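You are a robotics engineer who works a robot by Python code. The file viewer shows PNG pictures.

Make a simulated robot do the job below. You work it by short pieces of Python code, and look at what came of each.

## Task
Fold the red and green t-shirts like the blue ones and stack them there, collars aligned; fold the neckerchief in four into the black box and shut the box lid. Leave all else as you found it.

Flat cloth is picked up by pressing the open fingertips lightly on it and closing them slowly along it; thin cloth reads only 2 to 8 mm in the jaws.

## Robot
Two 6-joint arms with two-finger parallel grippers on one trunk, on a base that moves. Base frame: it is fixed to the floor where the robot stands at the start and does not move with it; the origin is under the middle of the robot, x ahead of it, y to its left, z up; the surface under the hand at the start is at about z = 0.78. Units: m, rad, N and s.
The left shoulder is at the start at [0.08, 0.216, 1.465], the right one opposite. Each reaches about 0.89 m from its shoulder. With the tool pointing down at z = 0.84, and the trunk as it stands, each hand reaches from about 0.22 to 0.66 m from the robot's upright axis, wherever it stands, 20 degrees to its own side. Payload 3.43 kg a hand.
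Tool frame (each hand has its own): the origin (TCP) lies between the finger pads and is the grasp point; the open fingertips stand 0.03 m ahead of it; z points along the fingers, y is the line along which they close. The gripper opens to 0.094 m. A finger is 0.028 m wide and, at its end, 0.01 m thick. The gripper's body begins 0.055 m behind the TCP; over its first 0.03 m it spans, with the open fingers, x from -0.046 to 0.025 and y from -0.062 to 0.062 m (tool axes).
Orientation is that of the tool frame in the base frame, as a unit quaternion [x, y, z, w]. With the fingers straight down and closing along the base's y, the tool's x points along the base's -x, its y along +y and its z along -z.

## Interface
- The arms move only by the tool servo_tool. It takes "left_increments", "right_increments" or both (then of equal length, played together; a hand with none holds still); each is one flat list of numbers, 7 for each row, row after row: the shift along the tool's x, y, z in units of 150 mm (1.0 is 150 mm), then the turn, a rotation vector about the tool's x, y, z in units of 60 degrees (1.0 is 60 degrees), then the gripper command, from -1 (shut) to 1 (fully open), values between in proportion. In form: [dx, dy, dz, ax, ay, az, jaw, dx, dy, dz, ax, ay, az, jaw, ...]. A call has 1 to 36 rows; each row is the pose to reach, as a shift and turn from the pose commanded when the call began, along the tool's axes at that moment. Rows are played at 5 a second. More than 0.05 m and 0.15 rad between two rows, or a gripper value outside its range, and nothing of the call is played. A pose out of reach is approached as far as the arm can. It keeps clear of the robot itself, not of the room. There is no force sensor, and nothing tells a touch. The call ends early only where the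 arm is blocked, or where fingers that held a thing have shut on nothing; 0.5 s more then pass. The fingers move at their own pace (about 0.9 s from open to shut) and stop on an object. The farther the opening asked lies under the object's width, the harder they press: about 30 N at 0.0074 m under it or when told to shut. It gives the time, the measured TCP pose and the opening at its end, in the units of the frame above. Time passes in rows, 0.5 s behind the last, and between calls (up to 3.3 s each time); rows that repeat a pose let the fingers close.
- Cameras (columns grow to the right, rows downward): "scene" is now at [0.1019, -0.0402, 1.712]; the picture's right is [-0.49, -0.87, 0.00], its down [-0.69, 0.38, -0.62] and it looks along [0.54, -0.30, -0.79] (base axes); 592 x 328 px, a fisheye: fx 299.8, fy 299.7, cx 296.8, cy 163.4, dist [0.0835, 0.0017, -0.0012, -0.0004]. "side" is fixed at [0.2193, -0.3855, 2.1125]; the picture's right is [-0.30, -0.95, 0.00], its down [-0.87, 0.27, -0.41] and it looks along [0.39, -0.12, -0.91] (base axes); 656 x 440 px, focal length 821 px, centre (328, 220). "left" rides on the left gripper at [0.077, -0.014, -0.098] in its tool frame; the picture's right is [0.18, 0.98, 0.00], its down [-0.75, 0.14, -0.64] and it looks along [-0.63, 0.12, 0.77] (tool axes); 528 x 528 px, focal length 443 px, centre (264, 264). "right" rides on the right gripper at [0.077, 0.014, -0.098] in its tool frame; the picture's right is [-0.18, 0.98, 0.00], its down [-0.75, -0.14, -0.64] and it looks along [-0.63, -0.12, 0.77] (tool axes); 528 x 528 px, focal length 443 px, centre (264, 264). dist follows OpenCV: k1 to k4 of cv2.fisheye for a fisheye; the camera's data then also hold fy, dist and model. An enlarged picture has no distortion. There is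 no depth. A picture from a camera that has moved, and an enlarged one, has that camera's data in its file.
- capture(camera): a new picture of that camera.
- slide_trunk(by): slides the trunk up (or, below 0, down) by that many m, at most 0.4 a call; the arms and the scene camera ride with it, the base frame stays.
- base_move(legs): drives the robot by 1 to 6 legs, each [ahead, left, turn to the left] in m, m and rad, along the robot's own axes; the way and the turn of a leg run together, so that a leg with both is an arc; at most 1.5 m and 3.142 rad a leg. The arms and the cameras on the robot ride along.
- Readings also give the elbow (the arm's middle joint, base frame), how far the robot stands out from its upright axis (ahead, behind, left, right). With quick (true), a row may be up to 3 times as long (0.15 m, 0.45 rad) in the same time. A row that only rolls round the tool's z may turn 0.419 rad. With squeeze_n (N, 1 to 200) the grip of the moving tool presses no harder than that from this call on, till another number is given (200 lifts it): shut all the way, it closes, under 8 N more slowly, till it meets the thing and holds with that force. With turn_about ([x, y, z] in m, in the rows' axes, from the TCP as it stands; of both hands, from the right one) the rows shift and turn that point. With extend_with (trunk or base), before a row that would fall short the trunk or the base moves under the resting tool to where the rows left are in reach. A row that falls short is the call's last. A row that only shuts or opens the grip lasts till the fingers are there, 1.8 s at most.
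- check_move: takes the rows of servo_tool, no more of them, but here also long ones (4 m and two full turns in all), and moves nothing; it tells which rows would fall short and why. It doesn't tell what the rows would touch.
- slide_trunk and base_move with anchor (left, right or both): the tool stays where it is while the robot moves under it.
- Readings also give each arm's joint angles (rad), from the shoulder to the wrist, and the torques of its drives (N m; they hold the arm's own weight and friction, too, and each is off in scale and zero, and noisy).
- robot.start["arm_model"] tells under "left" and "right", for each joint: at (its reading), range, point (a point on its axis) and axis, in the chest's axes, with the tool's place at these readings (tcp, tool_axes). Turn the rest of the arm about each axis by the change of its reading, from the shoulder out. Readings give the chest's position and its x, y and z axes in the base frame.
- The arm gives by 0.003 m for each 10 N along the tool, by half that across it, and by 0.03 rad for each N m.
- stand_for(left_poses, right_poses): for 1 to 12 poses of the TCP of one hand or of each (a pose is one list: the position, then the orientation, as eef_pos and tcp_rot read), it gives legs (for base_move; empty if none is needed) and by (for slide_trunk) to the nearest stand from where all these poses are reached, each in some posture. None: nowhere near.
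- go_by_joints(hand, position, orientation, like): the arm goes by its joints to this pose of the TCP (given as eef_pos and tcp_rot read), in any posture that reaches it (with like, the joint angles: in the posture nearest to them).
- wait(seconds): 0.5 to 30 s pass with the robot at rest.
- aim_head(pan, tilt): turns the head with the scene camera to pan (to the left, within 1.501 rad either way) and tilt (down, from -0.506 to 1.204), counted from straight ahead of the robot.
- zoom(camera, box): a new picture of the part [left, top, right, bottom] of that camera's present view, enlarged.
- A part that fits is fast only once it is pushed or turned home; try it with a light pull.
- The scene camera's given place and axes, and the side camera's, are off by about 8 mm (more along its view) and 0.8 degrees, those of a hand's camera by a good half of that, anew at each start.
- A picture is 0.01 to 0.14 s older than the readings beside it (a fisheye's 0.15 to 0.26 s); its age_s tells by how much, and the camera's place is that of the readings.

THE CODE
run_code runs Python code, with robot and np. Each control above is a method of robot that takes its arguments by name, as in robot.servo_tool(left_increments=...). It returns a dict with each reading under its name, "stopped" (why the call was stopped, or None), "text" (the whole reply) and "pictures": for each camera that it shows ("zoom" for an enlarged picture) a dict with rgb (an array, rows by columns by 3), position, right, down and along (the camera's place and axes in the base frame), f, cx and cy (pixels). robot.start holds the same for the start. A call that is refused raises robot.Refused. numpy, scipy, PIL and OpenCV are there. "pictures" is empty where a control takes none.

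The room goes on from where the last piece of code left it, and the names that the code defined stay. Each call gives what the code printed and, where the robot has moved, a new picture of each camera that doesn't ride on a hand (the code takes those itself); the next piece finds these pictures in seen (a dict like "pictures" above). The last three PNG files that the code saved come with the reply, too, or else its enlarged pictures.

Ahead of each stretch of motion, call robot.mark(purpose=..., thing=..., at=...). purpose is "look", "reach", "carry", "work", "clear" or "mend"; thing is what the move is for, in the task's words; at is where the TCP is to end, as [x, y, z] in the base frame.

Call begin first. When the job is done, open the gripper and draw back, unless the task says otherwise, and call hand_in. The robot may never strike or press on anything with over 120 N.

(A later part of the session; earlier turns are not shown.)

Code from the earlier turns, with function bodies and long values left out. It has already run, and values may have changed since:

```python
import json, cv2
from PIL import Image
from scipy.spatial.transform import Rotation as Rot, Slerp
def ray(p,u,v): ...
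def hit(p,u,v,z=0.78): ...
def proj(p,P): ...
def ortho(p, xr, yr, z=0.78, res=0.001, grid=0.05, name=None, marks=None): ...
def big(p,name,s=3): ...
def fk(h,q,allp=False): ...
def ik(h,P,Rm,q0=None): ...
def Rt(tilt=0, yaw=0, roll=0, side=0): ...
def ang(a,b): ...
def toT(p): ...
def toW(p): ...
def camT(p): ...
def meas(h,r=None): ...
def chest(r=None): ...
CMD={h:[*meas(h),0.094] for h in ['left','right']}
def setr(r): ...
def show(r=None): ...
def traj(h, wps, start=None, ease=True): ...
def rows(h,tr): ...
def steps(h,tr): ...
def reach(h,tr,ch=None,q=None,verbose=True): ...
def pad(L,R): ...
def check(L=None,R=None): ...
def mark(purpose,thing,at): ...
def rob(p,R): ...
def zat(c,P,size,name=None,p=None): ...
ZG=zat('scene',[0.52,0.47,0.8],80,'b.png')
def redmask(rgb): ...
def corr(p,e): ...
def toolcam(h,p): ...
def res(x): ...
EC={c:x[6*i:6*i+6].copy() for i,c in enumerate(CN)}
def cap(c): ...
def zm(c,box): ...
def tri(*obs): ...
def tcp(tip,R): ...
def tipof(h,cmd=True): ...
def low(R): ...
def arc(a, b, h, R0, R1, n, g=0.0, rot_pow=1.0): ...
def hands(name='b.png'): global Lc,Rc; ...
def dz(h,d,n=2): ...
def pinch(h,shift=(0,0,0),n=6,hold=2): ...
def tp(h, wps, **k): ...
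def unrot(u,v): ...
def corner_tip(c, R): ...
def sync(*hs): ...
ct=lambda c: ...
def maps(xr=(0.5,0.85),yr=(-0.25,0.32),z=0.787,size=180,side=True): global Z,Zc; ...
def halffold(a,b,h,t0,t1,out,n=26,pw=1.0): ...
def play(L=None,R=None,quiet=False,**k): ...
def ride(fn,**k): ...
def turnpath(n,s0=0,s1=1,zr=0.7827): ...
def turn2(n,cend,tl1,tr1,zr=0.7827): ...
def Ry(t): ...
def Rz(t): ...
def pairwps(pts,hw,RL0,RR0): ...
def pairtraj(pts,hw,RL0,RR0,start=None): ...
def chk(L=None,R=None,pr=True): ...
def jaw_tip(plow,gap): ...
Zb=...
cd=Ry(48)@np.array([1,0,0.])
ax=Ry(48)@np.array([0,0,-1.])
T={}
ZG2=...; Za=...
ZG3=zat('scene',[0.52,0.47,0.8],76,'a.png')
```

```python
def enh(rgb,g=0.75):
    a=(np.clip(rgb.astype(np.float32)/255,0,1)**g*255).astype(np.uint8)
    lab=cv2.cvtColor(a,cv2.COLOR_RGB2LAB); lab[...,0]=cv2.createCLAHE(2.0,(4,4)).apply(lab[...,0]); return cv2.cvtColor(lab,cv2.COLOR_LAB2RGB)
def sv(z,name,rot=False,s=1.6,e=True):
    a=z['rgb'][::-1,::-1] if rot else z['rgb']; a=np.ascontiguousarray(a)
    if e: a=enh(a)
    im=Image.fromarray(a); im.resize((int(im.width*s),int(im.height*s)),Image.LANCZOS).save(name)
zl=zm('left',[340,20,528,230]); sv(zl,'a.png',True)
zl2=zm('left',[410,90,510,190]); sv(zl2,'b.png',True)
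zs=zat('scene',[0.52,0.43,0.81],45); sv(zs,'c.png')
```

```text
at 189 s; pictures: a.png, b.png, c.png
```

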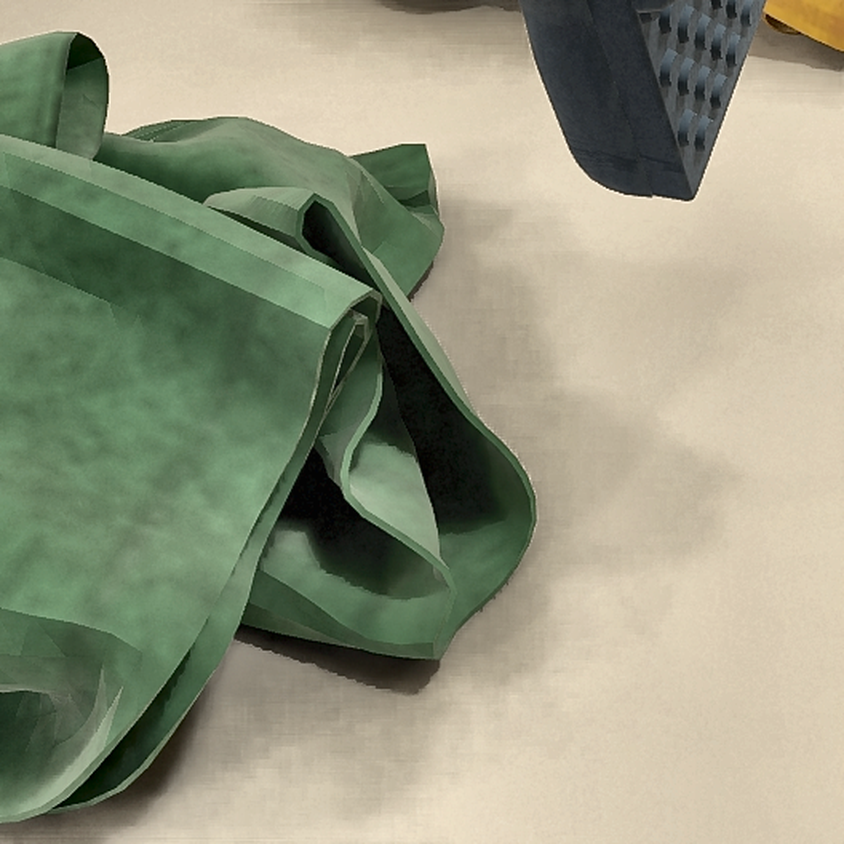

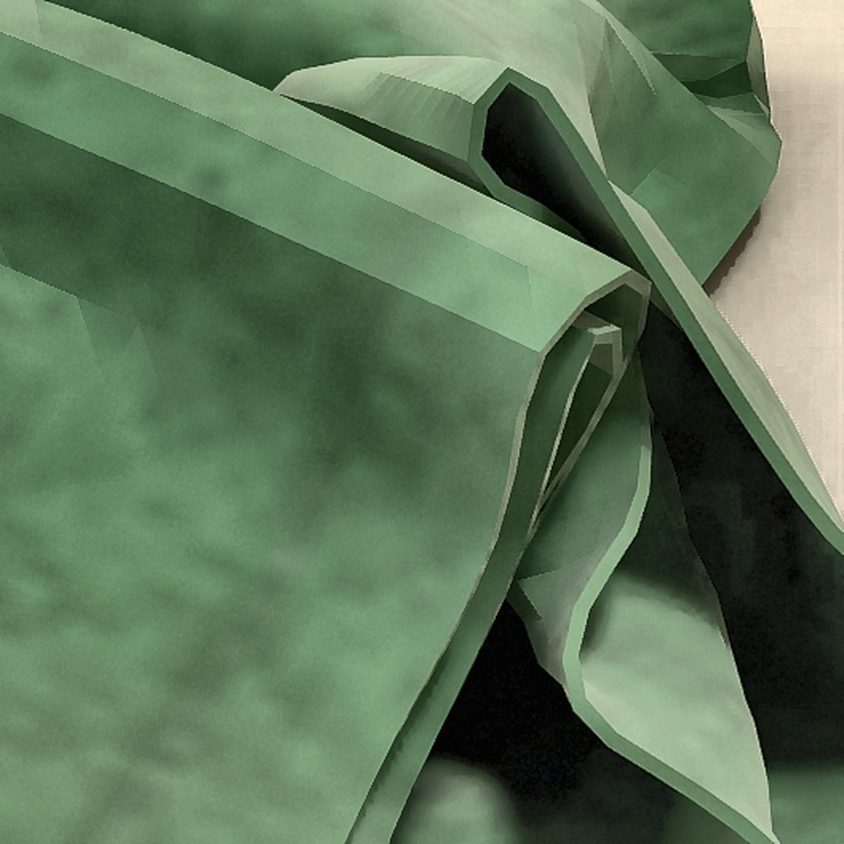

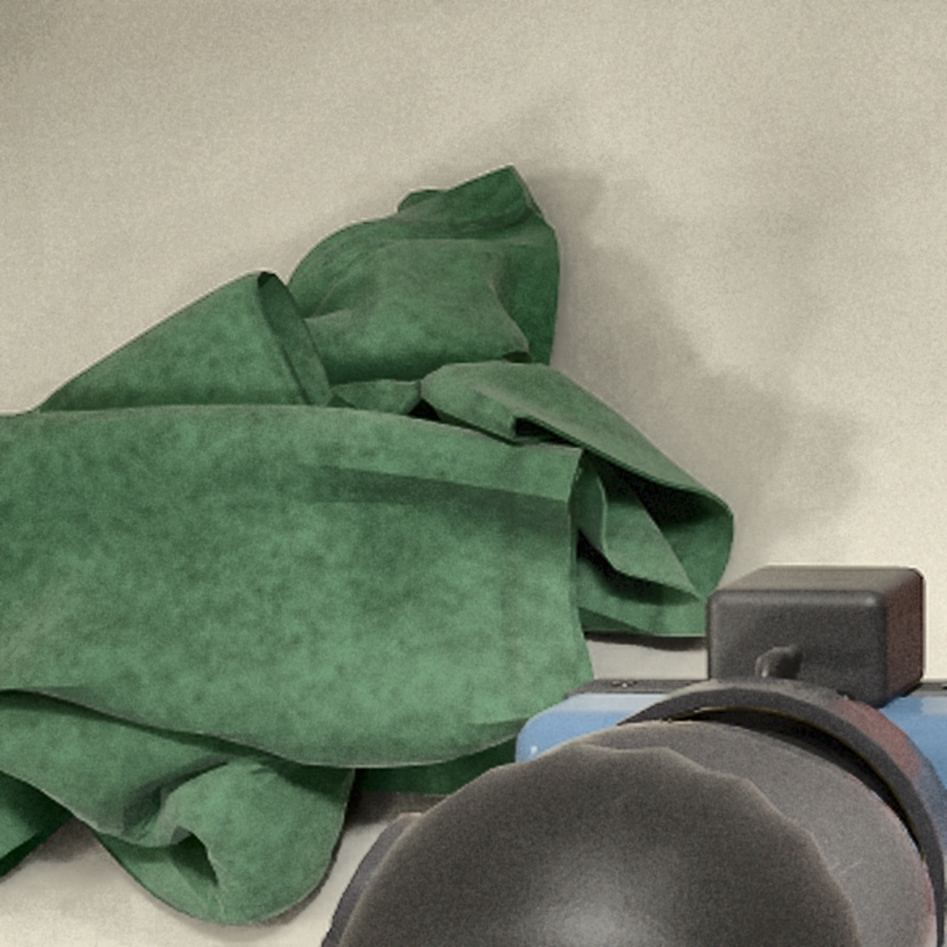

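```python
def pz(z,u,v,rot=False,s=1.6):
    H,W=z['rgb'].shape[:2]; u,v=u/s,v/s
    return (z,W-u,H-v) if rot else (z,u,v)
print('fold top',tri(pz(zs,580,451),pz(zl2,631,270,True)),tri(pz(zs,568,501),pz(zl2,541,352,True)))
print('collar top',tri(pz(zs,517,419),pz(zl2,500,72,True)),'collar pt',tri(pz(zs,712,636),pz(zl,440,657,True)))
print('left end',tri((corr(ZG,EC['scene']),163,246),(ZG3,92,253)),tri((ZG2,122,268),(ZG3,92,253)))
```

```text
fold top (array([0.515 , 0.396 , 0.8343]), [0.7, 0.7]) (array([0.5006, 0.3962, 0.8359]), [1.0, 1.0])
collar top (array([0.5166, 0.4077, 0.8504]), [0.7, 0.7]) collar pt (array([0.4826, 0.3688, 0.7883]), [0.8, 0.8])
left end (array([0.5286, 0.5628, 0.8242]), [1.0, 1.0]) (array([0.527 , 0.5613, 0.8273]), [1.2, 1.2])
at 189 s; pictures: none, as the robot has not moved
```

```python
RG=Rt(20,66)
L=tp('left',[([0.50,0.385,0.915],Rt(24,45),0.045,8),([0.519,0.413,0.872],RG,0.045,6)])
if chk(L):
    mark('reach','green t-shirt',L[-1][0]); play(L)
    zl3=cap('left'); sv(zl3,'a.png',True)
```

```text
every row is in reach
left at [0.5154 0.4012 0.9   ] off cmd [ 0.6 -2.4 -0.2] rot err [ 0.2  0.3 -0.6] gap 0.045 tq [3.12, 9.78, -0.06, 6.94, -0.38, -0.07, 0.23]
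right at [ 0.3826 -0.0435  0.9768] off cmd [-0.6 -1.5  0. ] rot err [0.2 0.4 0.4] gap 0.044 tq [-0.64, -0.1, -0.04, 7.96, -0.11, 0.55, 0.01]
stopped None | chest [0.052 0.118 1.418] clock 191.7
at 192 s; pictures: scene, side, a.png
```

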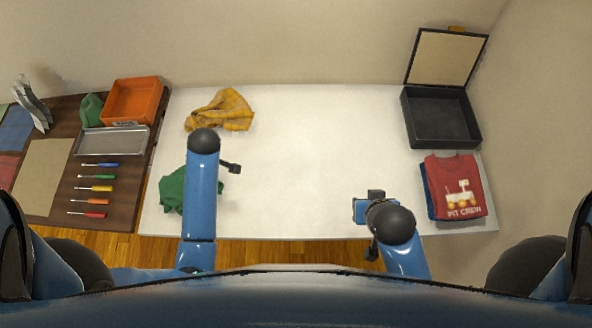

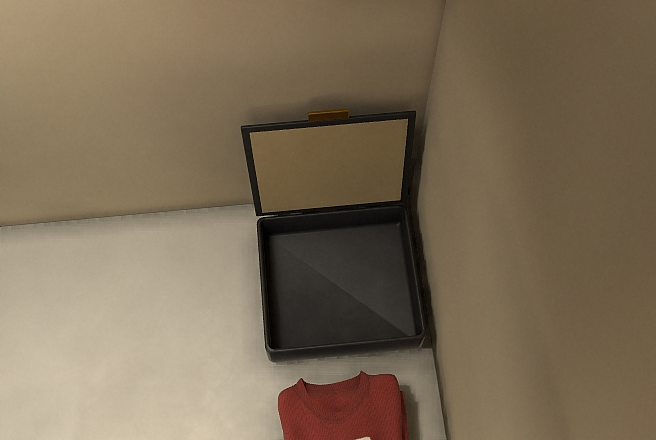

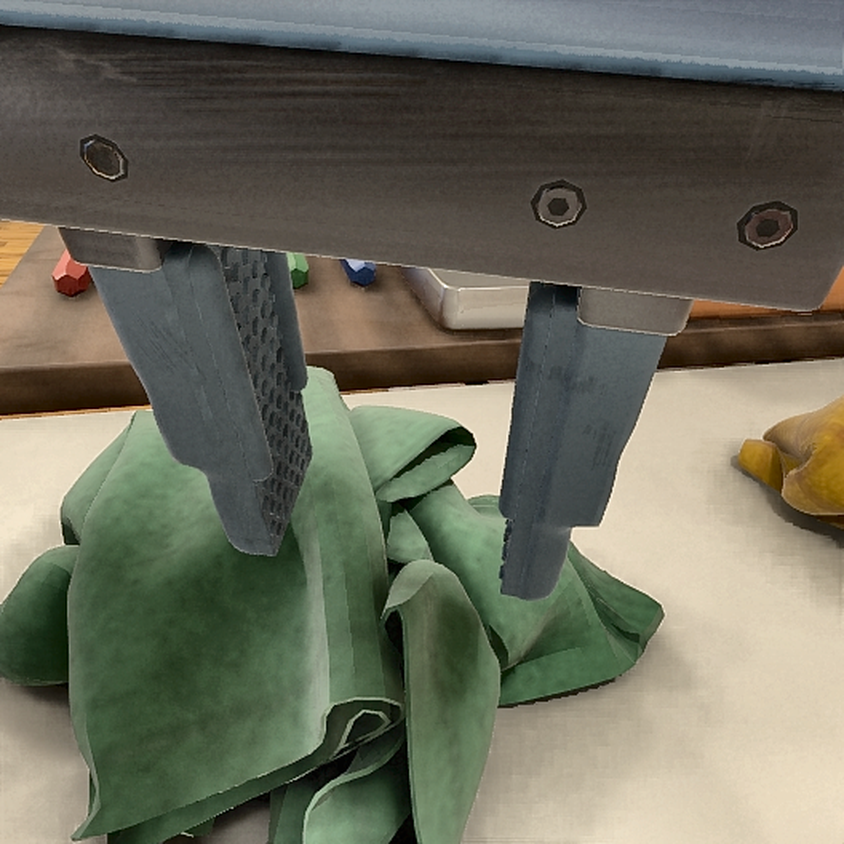

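```python
print('fold top',tri(pz(zs,580,451),pz(zl2,631,270,True),pz(zl3,385,699,True)))
print('collar top',tri(pz(zs,517,419),pz(zl2,500,72,True),pz(zl3,388,608,True)))
print('roof back',tri(pz(zs,432,372),pz(zl2,285,80,True),pz(zl3,418,560,True)))
print('roof far edge',tri(pz(zs,556,366),pz(zl3,497,650,True)))
print('cuff',tri(pz(zs,268,272),pz(zl,78,33,True),pz(zl3,466,430,True)))
```

```text
fold top (array([0.5146, 0.3958, 0.8347]), [0.7, 0.8, 0.2])
collar top (array([0.5171, 0.408 , 0.85  ]), [0.8, 0.7, 0.2])
roof back (array([0.5345, 0.4383, 0.8348]), [2.1, 1.1, 1.4])
roof far edge (array([0.5448, 0.4094, 0.8269]), [2.3, 2.3])
cuff (array([0.5581, 0.4795, 0.8506]), [0.8, 0.8, 1.0])
at 192 s; pictures: none, as the robot has not moved
```

```python
sync('left')
RG=Rt(8,68)
L=tp('left',[([0.527,0.414,0.8385],RG,0.042,5),([0.529,0.413,0.838],RG,0.024,3),([0.530,0.413,0.833],RG,0.0,4),(None,None,0,2)])
play(L)
zl3=cap('left'); sv(zl3,'a.png',True)
```

```text
left at [0.5278 0.4086 0.8629] off cmd [-0.7 -0.5  0.2] rot err [ 0.2  0.2 -0.3] gap 0.002 tq [2.57, 10.46, -0.07, 7.18, -0.02, -0.18, 0.28]
right at [ 0.3825 -0.0436  0.9768] off cmd [-0.7 -1.6  0. ] rot err [0.2 0.4 0.4] gap 0.044 tq [-0.64, -0.2, -0.1, 8.07, -0.1, 0.56, 0.03]
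stopped None | chest [0.052 0.117 1.418] clock 196.2
at 196 s; pictures: scene, side, a.png
```

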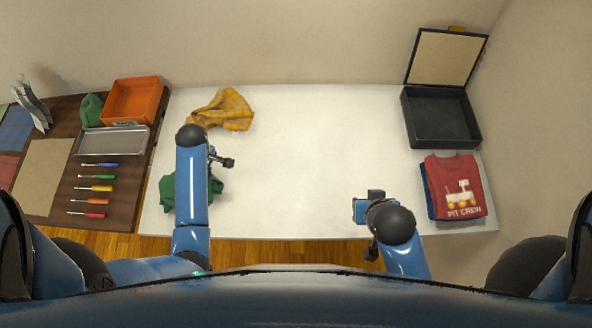

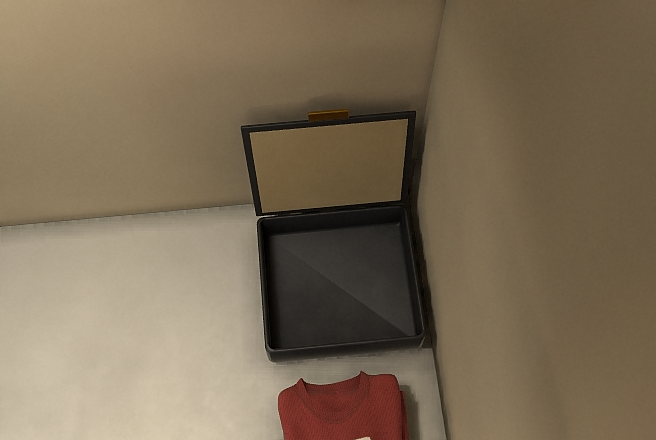

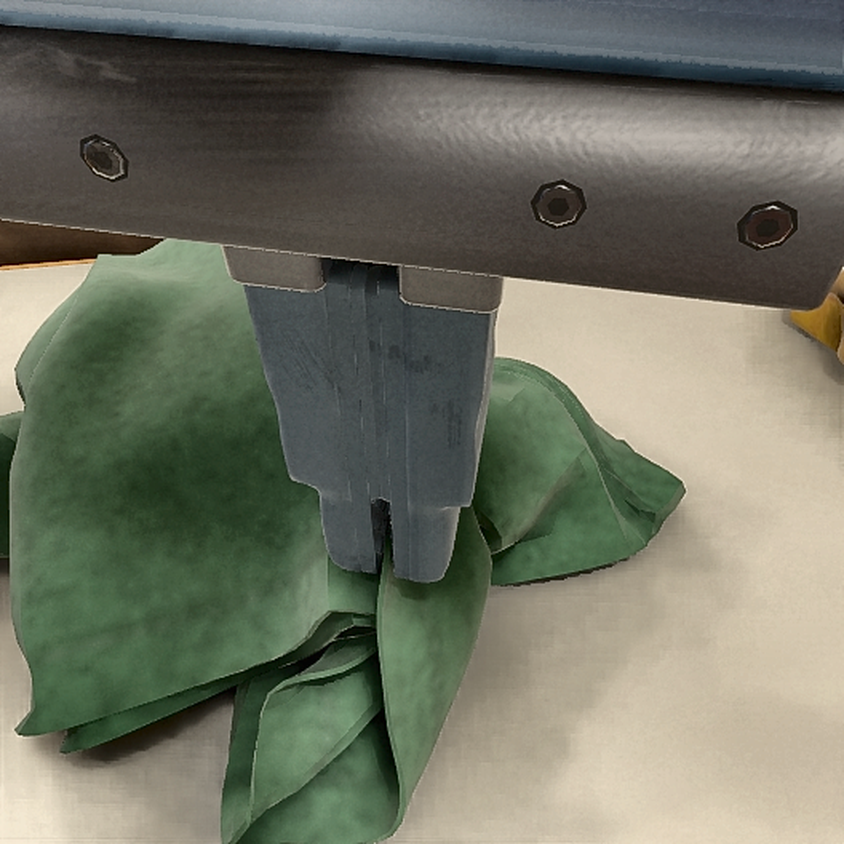

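```python
L=tp('left',[([0.54,0.385,0.95],Rt(25,-20,-95),0,7),([0.57,0.27,1.13],Rt(55,-40,-118),0,9),([0.60,0.12,1.30],Rt(72,-50,-125),0,11)])
reach('left',L)
if chk(L):
    mark('carry','green t-shirt',L[-1][0]); play(L)
    Za=zat('scene',[0.60,0.12,1.08],170); sv(Za,'a.png'); hands()
```

```text
left rows 27 steps (np.float64(0.027), np.float64(0.091)) unreached [] q end [-0.13  0.38  0.    2.36  0.7  -1.58  1.91] max dq 0.09
every row is in reach
left at [0.581  0.1399 1.3089] off cmd [-0.7 -2.  -0.4] rot err [-0.1  0.2 -0.6] gap 0.002 tq [3.15, 13.39, -0.12, 4.58, 0.5, 1.02, 0.27]
right at [ 0.3827 -0.0436  0.9767] off cmd [-0.5 -1.6 -0.1] rot err [0.2 0.4 0.4] gap 0.044 tq [-0.54, -0.12, -0.05, 8.11, -0.09, 0.57, 0.03]
stopped None | chest [0.052 0.117 1.418] clock 202.0
at 203 s; pictures: scene, side, a.png, b.png
```

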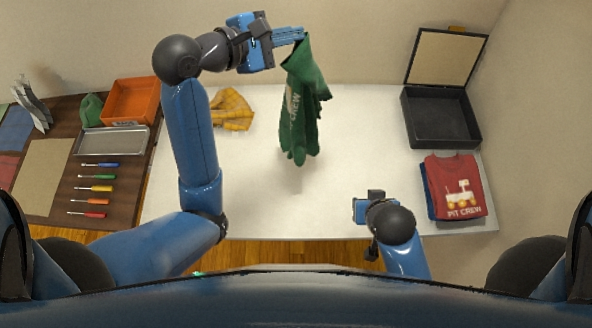

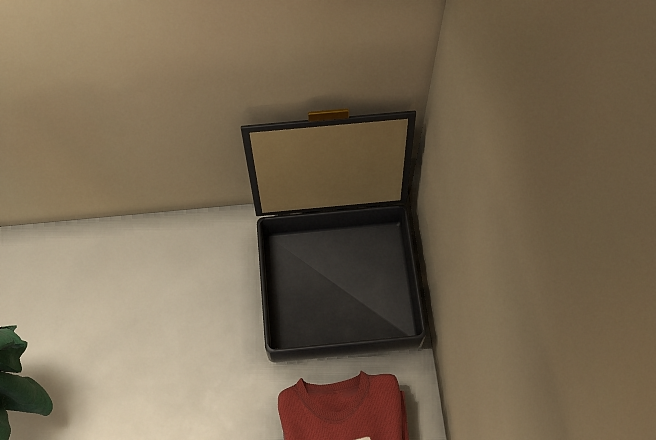

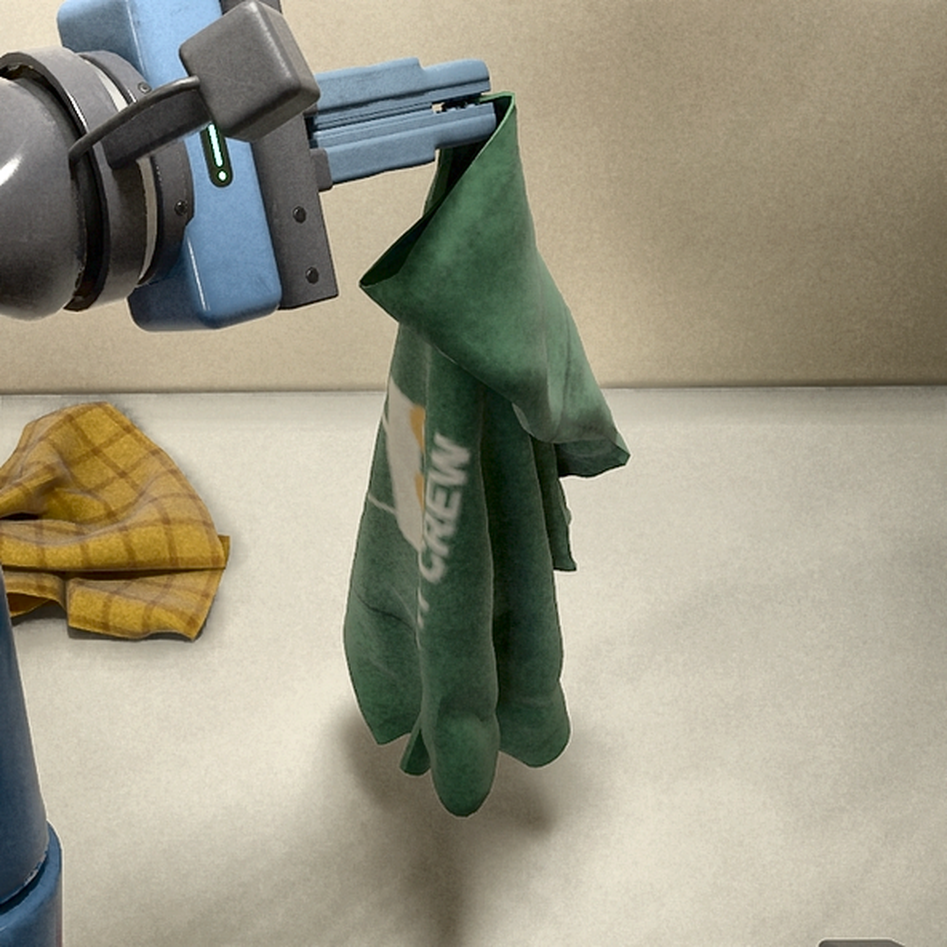

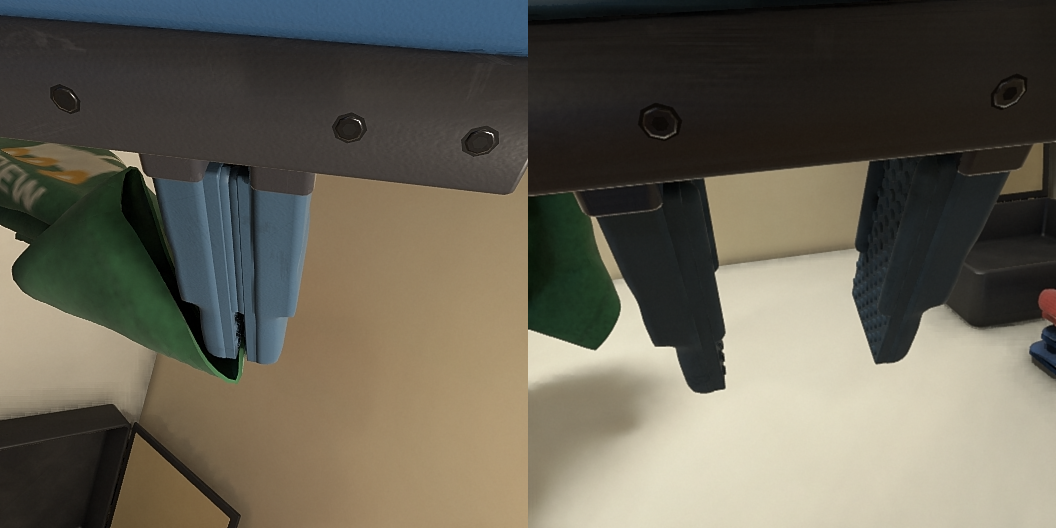

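```python
Zt=zm('scene',[265,20,355,110]); sv(Zt,'a.png')
Zb=zm('scene',[262,92,342,172]); sv(Zb,'b.png')
Zs=zm('side',[0,310,130,440]); zr=zm('right',[380,150,528,350])
a=enh(Zs['rgb']); b=enh(np.ascontiguousarray(zr['rgb'][::-1,::-1])); print(a.shape,b.shape)
H=max(a.shape[0],b.shape[0]); f=lambda x:np.pad(x,((0,H-x.shape[0]),(0,0),(0,0)))
Image.fromarray(np.hstack([f(a),f(b)])).save('c.png')
```

```text
(440, 656, 3) (528, 528, 3)
at 207 s; pictures: a.png, b.png, c.png
```

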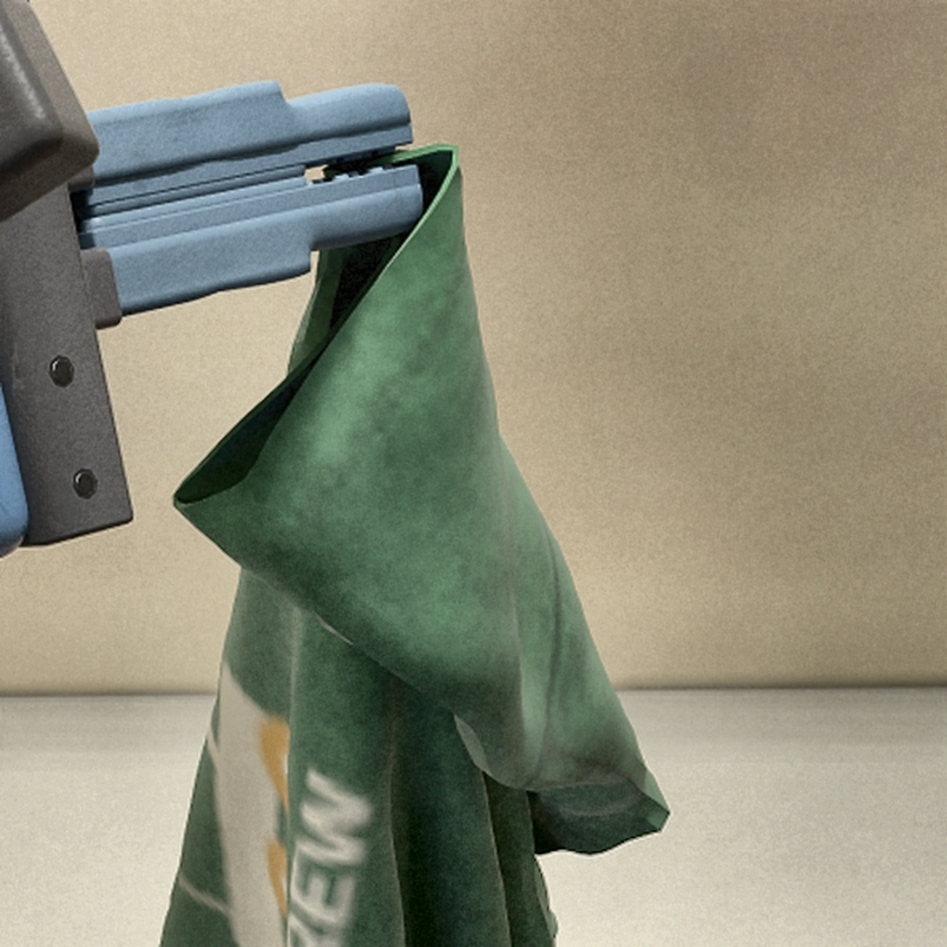

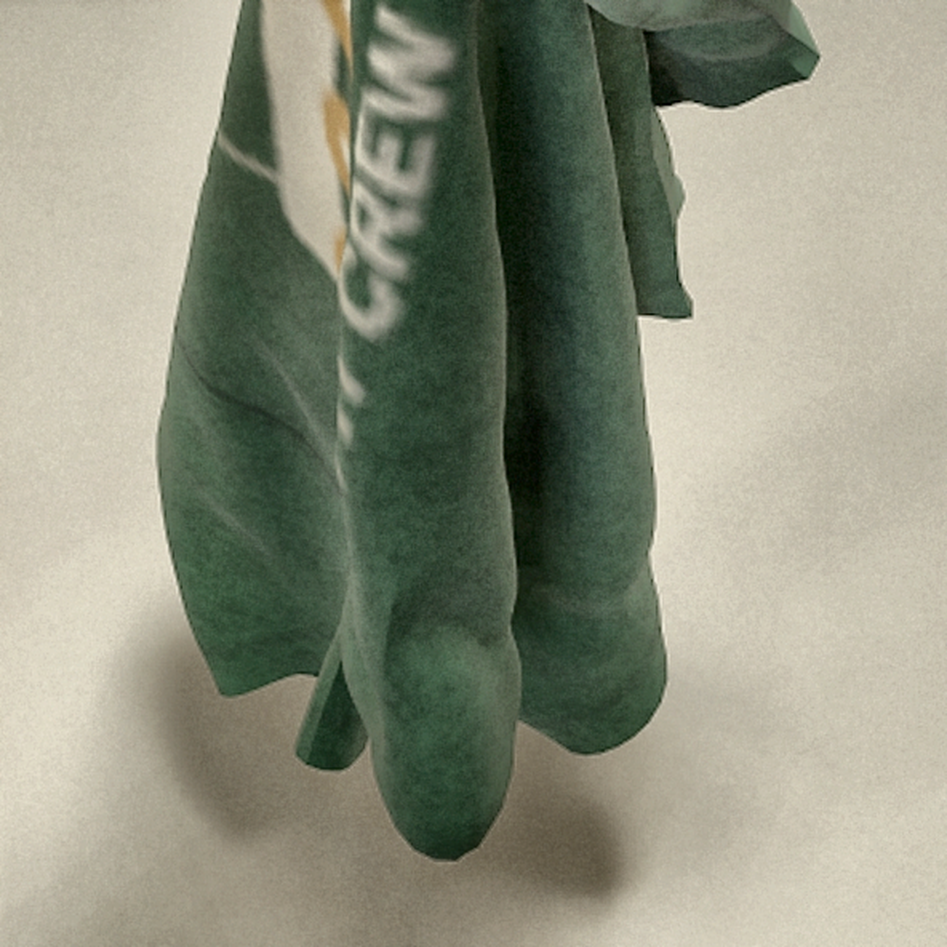

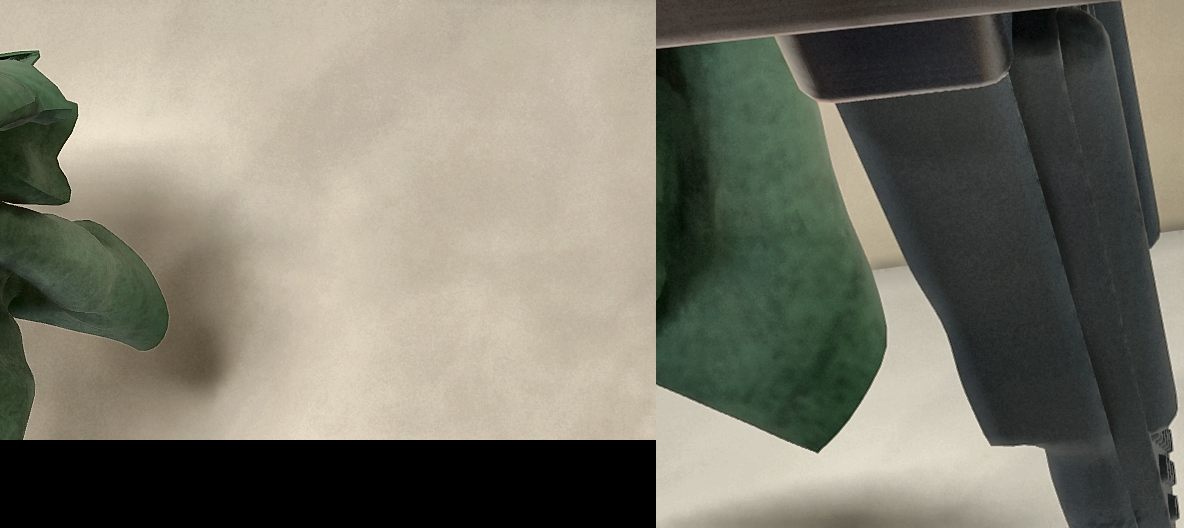

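```python
zl=zm('left',[330,180,528,378]); sv(zl,'a.png',True)
Zt2=zm('scene',[290,62,340,112]); sv(Zt2,'b.png')
```

```text
at 207 s; pictures: a.png, b.png
```

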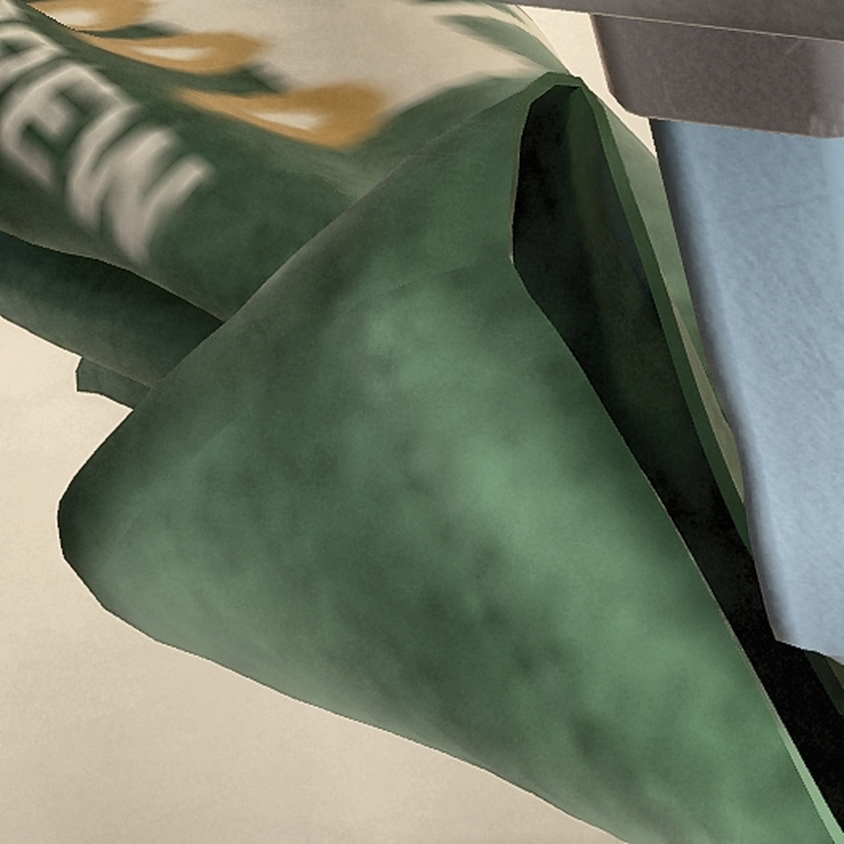

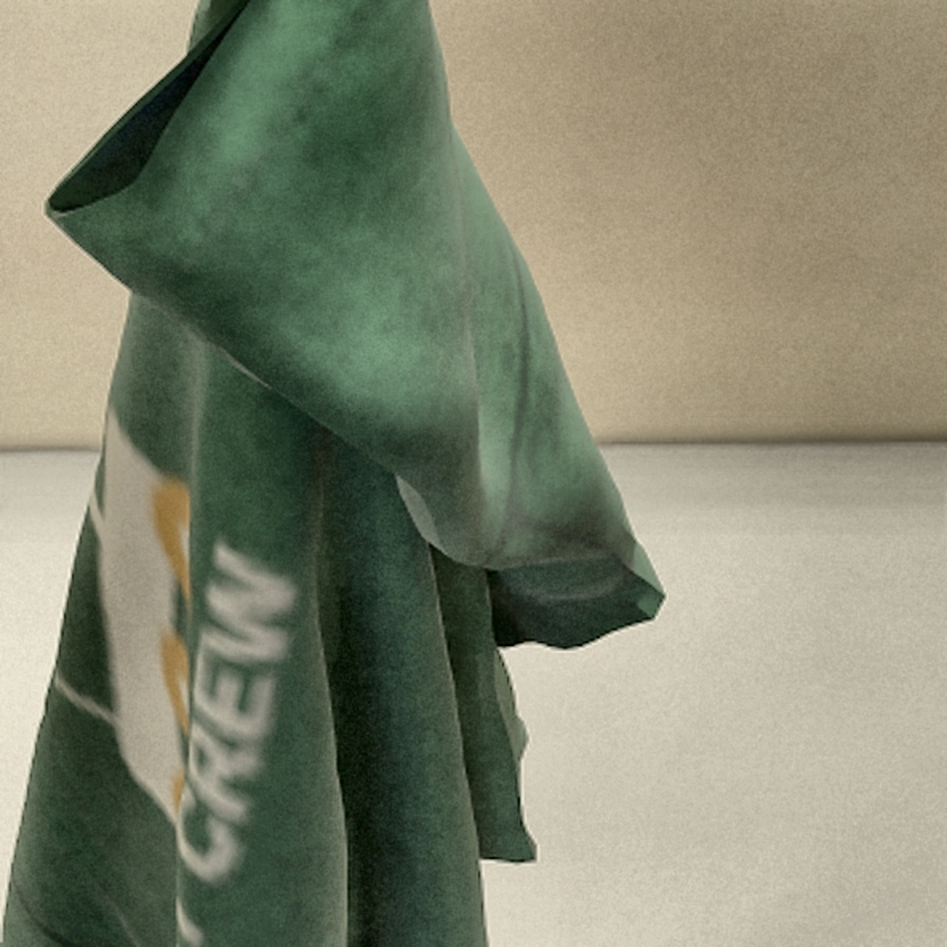

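```python
print('cuff tip',tri(pz(Zt2,46,207),pz(zl,565,72,True)))
print('armhole',tri(pz(Zt2,485,568),pz(zl,60,520,True)))
print('hemc',tri(pz(Zt2,536,860),pz(zl,77,390,True)))
print('W',tri(pz(Zt2,213,550),pz(zl,210,165,True)))
print('grip',tipof('left',False), zl['position'],Zt2['position'])
def onray(obs,ts):
    p,u,v=obs; d=ray(p,u,v); return [hit(p,u,v,z).round(3) for z in ts]
print('collar ray',onray(pz(Zt2,664,597),[1.18,1.15,1.12,1.09,1.06]))
print('side',onray((Zs,78,108),[1.12,1.0,0.9]),onray((Zs,38,52),[1.12,1.0,0.9]),onray((Zs,70,203),[1.12,1.0,0.9]))
print('low hem',tri(pz(Zb,590,753),(zr,528-(818-656),528-451)))
```

```text
cuff tip (array([0.5725, 0.1595, 1.2438]), [1.9, 1.9])
armhole (array([0.565 , 0.0878, 1.1655]), [0.2, 0.2])
hemc (array([0.6087, 0.0672, 1.019 ]), [1.9, 1.9])
W (array([0.5741, 0.1344, 1.161 ]), [2.3, 2.3])
grip [0.5990532  0.11783558 1.29960249] [0.49138586 0.16504877 1.40017774] [0.1472736  0.12067325 1.65621925]
collar ray [array([0.546, 0.059, 1.18 ]), array([0.571, 0.055, 1.15 ]), array([0.596, 0.051, 1.12 ]), array([0.622, 0.047, 1.09 ]), array([0.647, 0.043, 1.06 ])]
side [array([0.614, 0.027, 1.12 ]), array([0.653, 0.07 , 1.   ]), array([0.685, 0.106, 0.9  ])] [array([0.637, 0.043, 1.12 ]), array([0.679, 0.088, 1.   ]), array([0.713, 0.126, 0.9  ])] [array([0.578, 0.027, 1.12 ]), array([0.613, 0.071, 1.   ]), array([0.641, 0.107, 0.9  ])]
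low hem (array([0.5811, 0.0876, 0.8631]), [1.2, 1.2])
at 207 s; pictures: none, as the robot has not moved
```

```python
def frame(z,y):
    z=np.array(z,float);z/=np.linalg.norm(z);y=np.array(y,float);y-=z*(y@z);y/=np.linalg.norm(y)
    return np.c_[np.cross(y,z),y,z]
sync()
S=np.array([0.567,0.083,1.160]); RS=frame([0.62,0.33,0.71],[-0.777,-0.544,0.319]); d=RS[:,2]
Rm=Rot.from_rotvec(0.5*Rot.from_matrix(RS@CMD['right'][1].T).as_rotvec()).as_matrix()@CMD['right'][1]
R=tp('right',[([0.47,-0.02,1.02],Rm,0.045,10),(S-0.05*d+0.006*RS[:,1],RS,0.045,10)])
b,qs=reach('right',R); print(qs[::4].round(2)); ok=chk(None,R)
```

```text
right rows 20 steps (np.float64(0.019), np.float64(0.153)) unreached [(17, np.float64(0.004)), (18, np.float64(0.013)), (19, np.float64(0.016))] q end [-0.24 -0.21  0.    1.61  2.84 -0.98 -1.1 ] max dq 0.24
[[-0.33 -0.55  0.    2.44 -0.15 -1.38  0.33]
 [ 0.1  -0.59  0.    2.42  0.43 -1.17 -0.02]
 [ 0.42 -0.52  0.    2.19  1.19 -1.17 -0.34]
 [ 0.27 -0.44  0.    1.94  1.83 -1.   -0.53]
 [-0.18 -0.29  0.    1.68  2.74 -0.91 -1.08]]
right hand would fall short: row 7, 8, 9, 10, 11, 12, 13, 14, 15, 16, 17, 18, 19, 20 (row 7: the arm would meet the robot's body; short by 0.006 m and 0.087 rad; another posture of the arm reaches the last pose; with extend_with the robot looks for a place from which the rows are in reach)
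at 207 s; pictures: scene, side
```

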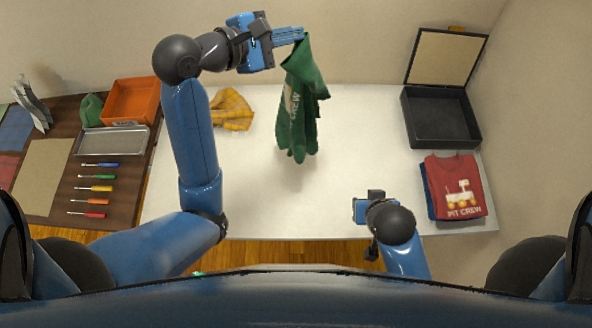

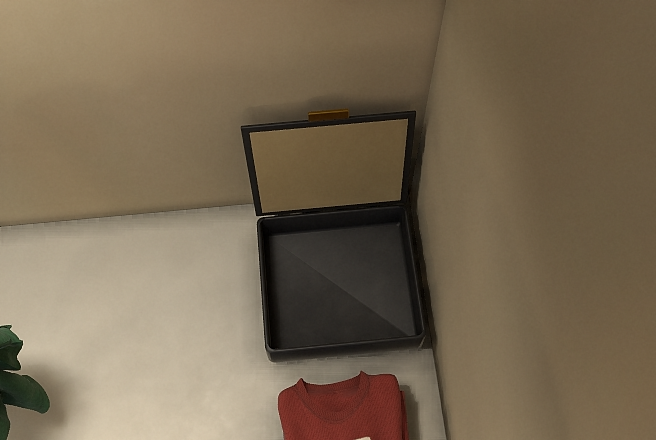

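```python
def mid(Ra,Rb,f): return Rot.from_rotvec(f*Rot.from_matrix(Rb@Ra.T).as_rotvec()).as_matrix()@Ra
for dd in ([0.50,0.60,0.62],[0.55,0.55,0.55]):
    RS=frame(dd,[-0.777,-0.544,0.319]); d=RS[:,2]
    for via,f in (([0.50,0.02,1.0],0.35),):
        R=tp('right',[(via,mid(CMD['right'][1],RS,f),0.045,9),(S-0.05*d+0.006*RS[:,1],RS,0.045,12),(S+0.02*d+0.006*RS[:,1],RS,0.045,3)])
        b,qs=reach('right',R); print(qs[::5].round(2)); chk(None,R)
```

```text
right rows 24 steps (np.float64(0.031), np.float64(0.148)) unreached [] q end [-0.15 -0.08  0.    1.69  2.43 -0.91 -0.87] max dq 0.2
[[-0.34 -0.54  0.    2.43 -0.16 -1.39  0.33]
 [-0.09 -0.43  0.    2.35  0.3  -1.21  0.13]
 [ 0.14 -0.38  0.    2.16  1.01 -1.06 -0.2 ]
 [ 0.17 -0.28  0.    1.78  1.96 -1.1  -0.68]
 [-0.02 -0.17  0.    1.64  2.42 -1.1  -0.87]]
every row is in reach
right rows 24 steps (np.float64(0.031), np.float64(0.146)) unreached [] q end [-0.17 -0.12  0.    1.77  2.42 -0.78 -0.83] max dq 0.2
[[-0.34 -0.54  0.    2.43 -0.16 -1.39  0.33]
 [-0.1  -0.43  0.    2.35  0.28 -1.22  0.17]
 [ 0.11 -0.39  0.    2.18  0.96 -1.03 -0.12]
 [ 0.14 -0.33  0.    1.85  1.92 -1.   -0.61]
 [-0.05 -0.23  0.    1.74  2.42 -0.96 -0.83]]
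every row is in reach
at 207 s; pictures: scene, side
```

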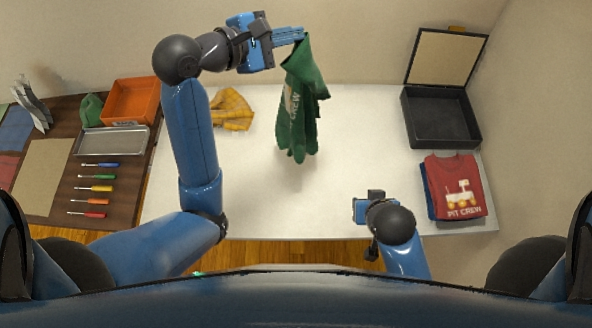

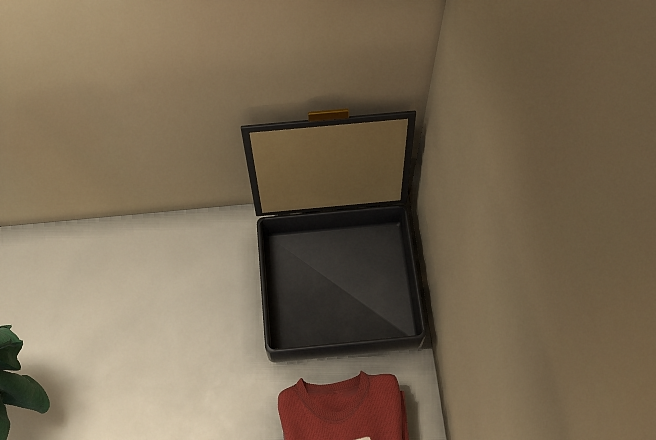

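```python
RS=frame([0.52,0.56,0.64],[-0.777,-0.544,0.319]); d=RS[:,2]
R=tp('right',[([0.50,0.02,1.0],mid(CMD['right'][1],RS,0.35),0.045,9),(S-0.05*d+0.006*RS[:,1],RS,0.045,12)])
if chk(None,R):
    mark('reach','green t-shirt',R[-1][0]); play(None,R)
    zr=cap('right'); sv(zr,'a.png',True); Zt2=zm('scene',[280,55,350,125]); sv(Zt2,'b.png')
    print([np.round(proj(p,S),0) for p in (zr,Zt2)])
```

```text
every row is in reach
left at [0.5811 0.1402 1.3086] off cmd [ 0.1  0.3 -0.3] rot err [ 0.1  0.2 -0.7] gap 0.002 tq [3.08, 13.84, -0.48, 4.43, 0.38, 0.94, 0.21]
right at [0.5219 0.0362 1.1125] off cmd [ 0.2 -0.  -0.6] rot err [0.3 0.1 0.2] gap 0.044 tq [-0.65, 6.16, -0.11, 7.96, 0.77, -0.66, 0.0]
stopped None | chest [0.052 0.117 1.418] clock 212.1
[array([246., 126.]), array([319., 343.])]
at 212 s; pictures: scene, side, a.png, b.png
```

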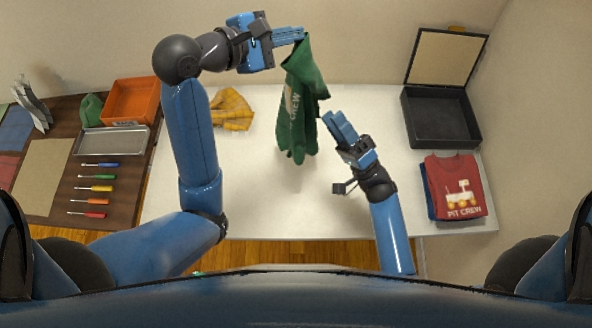

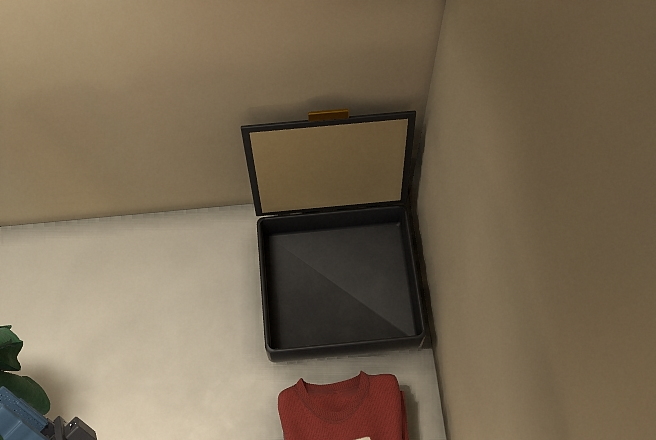

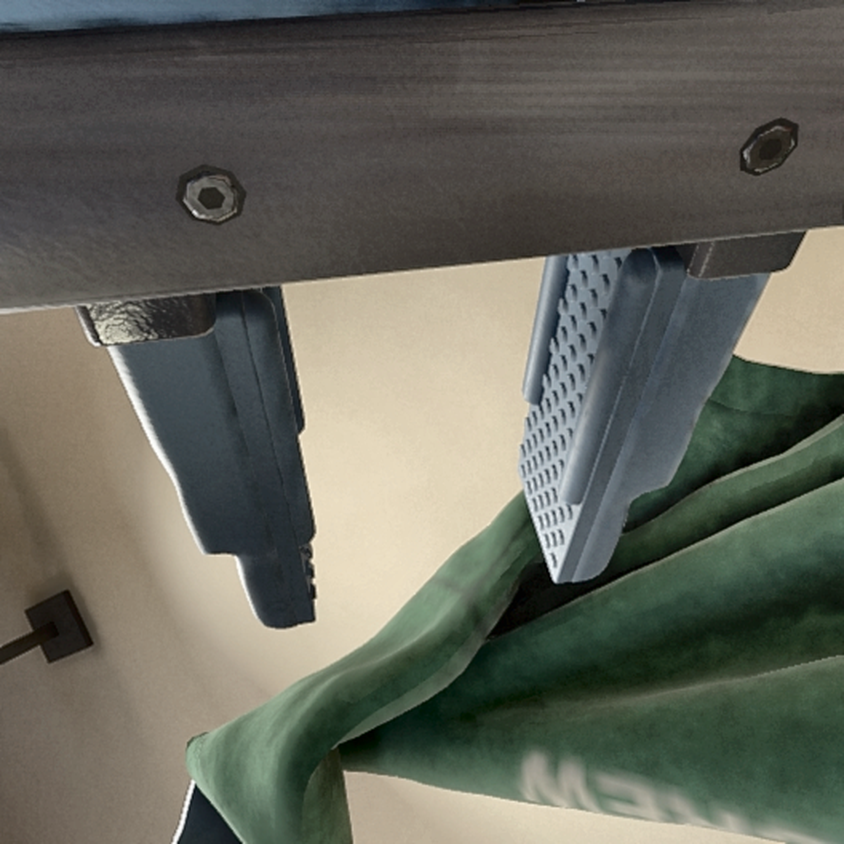

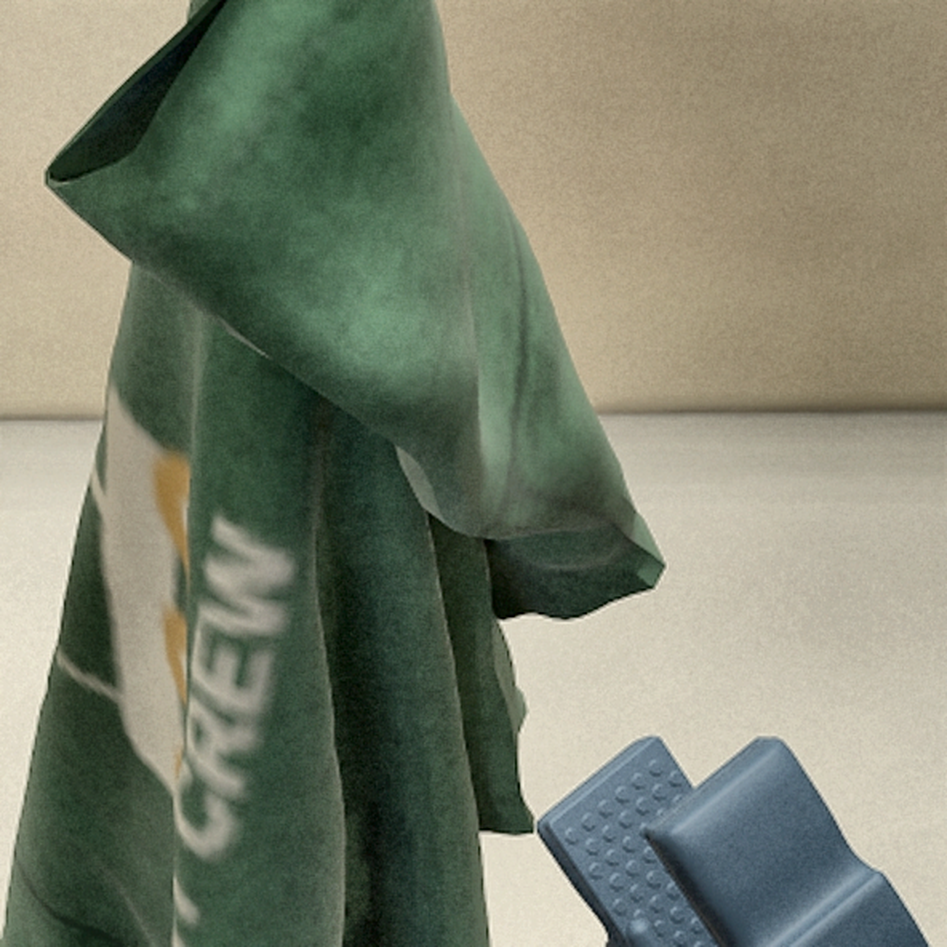

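```python
zr2=zm('right',[150,60,330,240]); sv(zr2,'a.png',True)
def curve_match(pa,pts_a,pb,pts_b):
    # for each point of view a, the best point on the polyline of view b
    B=np.array(pts_b,float); B=np.vstack([np.linspace(B[i],B[i+1],30) for i in range(len(B)-1)]); out=[]
    for a in pts_a:
        best=min(((tri(pa(*a),pb(*b))) for b in B),key=lambda t:t[1][0]); out.append(best[0]); print(a,best)
    return np.array(out)
E=curve_match(lambda u,v:pz(Zt2,u,v),[(400,450),(430,510),(485,537),(540,528),(600,530)],lambda u,v:pz(zr,u,v,True),[(335,745),(400,710),(450,685),(485,640),(520,585),(545,545),(570,500)])
p0,Rr=tipof('right'),CMD['right'][1]; print(((E-p0)@Rr*1000).round(0))
print('W',((np.array([0.5741,0.1344,1.161])-p0)@Rr*1000).round(0))
```

```text
(400, 450) (array([0.5766, 0.1006, 1.1761]), [2.5, 2.5])
(430, 510) (array([0.5686, 0.0961, 1.1692]), [1.5, 1.5])
(485, 537) (array([0.5741, 0.0871, 1.1549]), [0.0, 0.0])
(540, 528) (array([0.5892, 0.0757, 1.1396]), [0.0, 0.0])
(600, 530) (array([0.5992, 0.0643, 1.127 ]), [1.1, 1.1])
[[  5.  -5.  75.]
 [  7.  -4.  64.]
 [ -0. -15.  53.]
 [-16. -32.  44.]
 [-28. -44.  35.]]
W [ 35. -25.  83.]
at 212 s; pictures: a.png
```

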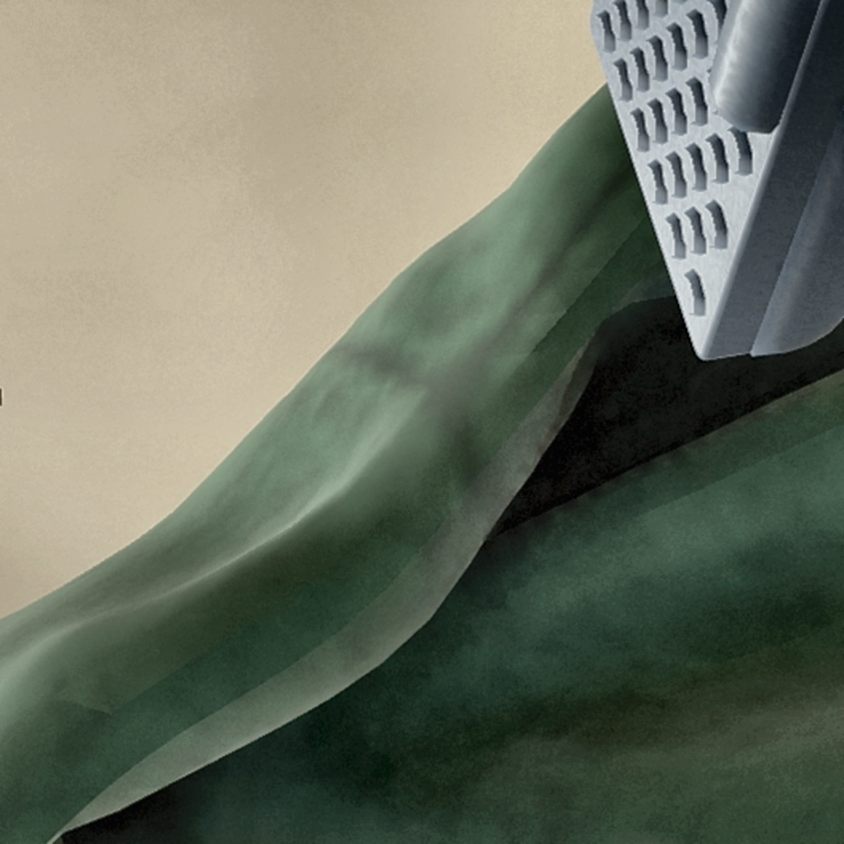

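```python
S,e=tri(pz(Zt2,500,532),pz(zr2,445,388,True)); print(S,e,((S-p0)@Rr*1000).round(0))
RS2=Rr@Rot.from_euler('z',42,degrees=True).as_matrix(); d=RS2[:,2]
inw=tipof('left',False)-S; inw/=np.linalg.norm(inw); print('inward',(inw@RS2).round(2))
tgt=S+0.022*d+0.001*RS2[:,1]
R=tp('right',[(tgt-0.04*d,RS2,0.042,7),(tgt,RS2,0.042,5)])
if chk(None,R):
    mark('reach','green t-shirt',R[-1][0]); play(None,R)
    zr=cap('right'); sv(zr,'a.png',True); Zt3=zm('scene',[280,55,350,125]); sv(Zt3,'b.png')
```

```text
[0.5769 0.0796 1.1545] [4.7, 4.7] [ -8. -15.  50.]
inward [0.32 0.45 0.83]
every row is in reach
left at [0.581  0.1402 1.3086] off cmd [ 0.   0.3 -0.3] rot err [ 0.1  0.2 -0.7] gap 0.002 tq [2.73, 13.41, 0.08, 4.62, 0.42, 0.97, 0.27]
right at [0.5723 0.0749 1.1496] off cmd [-0.4  0.6 -0.4] rot err [0.4 0.5 0.4] gap 0.044 tq [-0.34, 8.48, -0.02, 8.39, 0.56, -0.55, 0.05]
stopped None | chest [0.052 0.117 1.418] clock 214.9
at 216 s; pictures: scene, side, a.png, b.png
```

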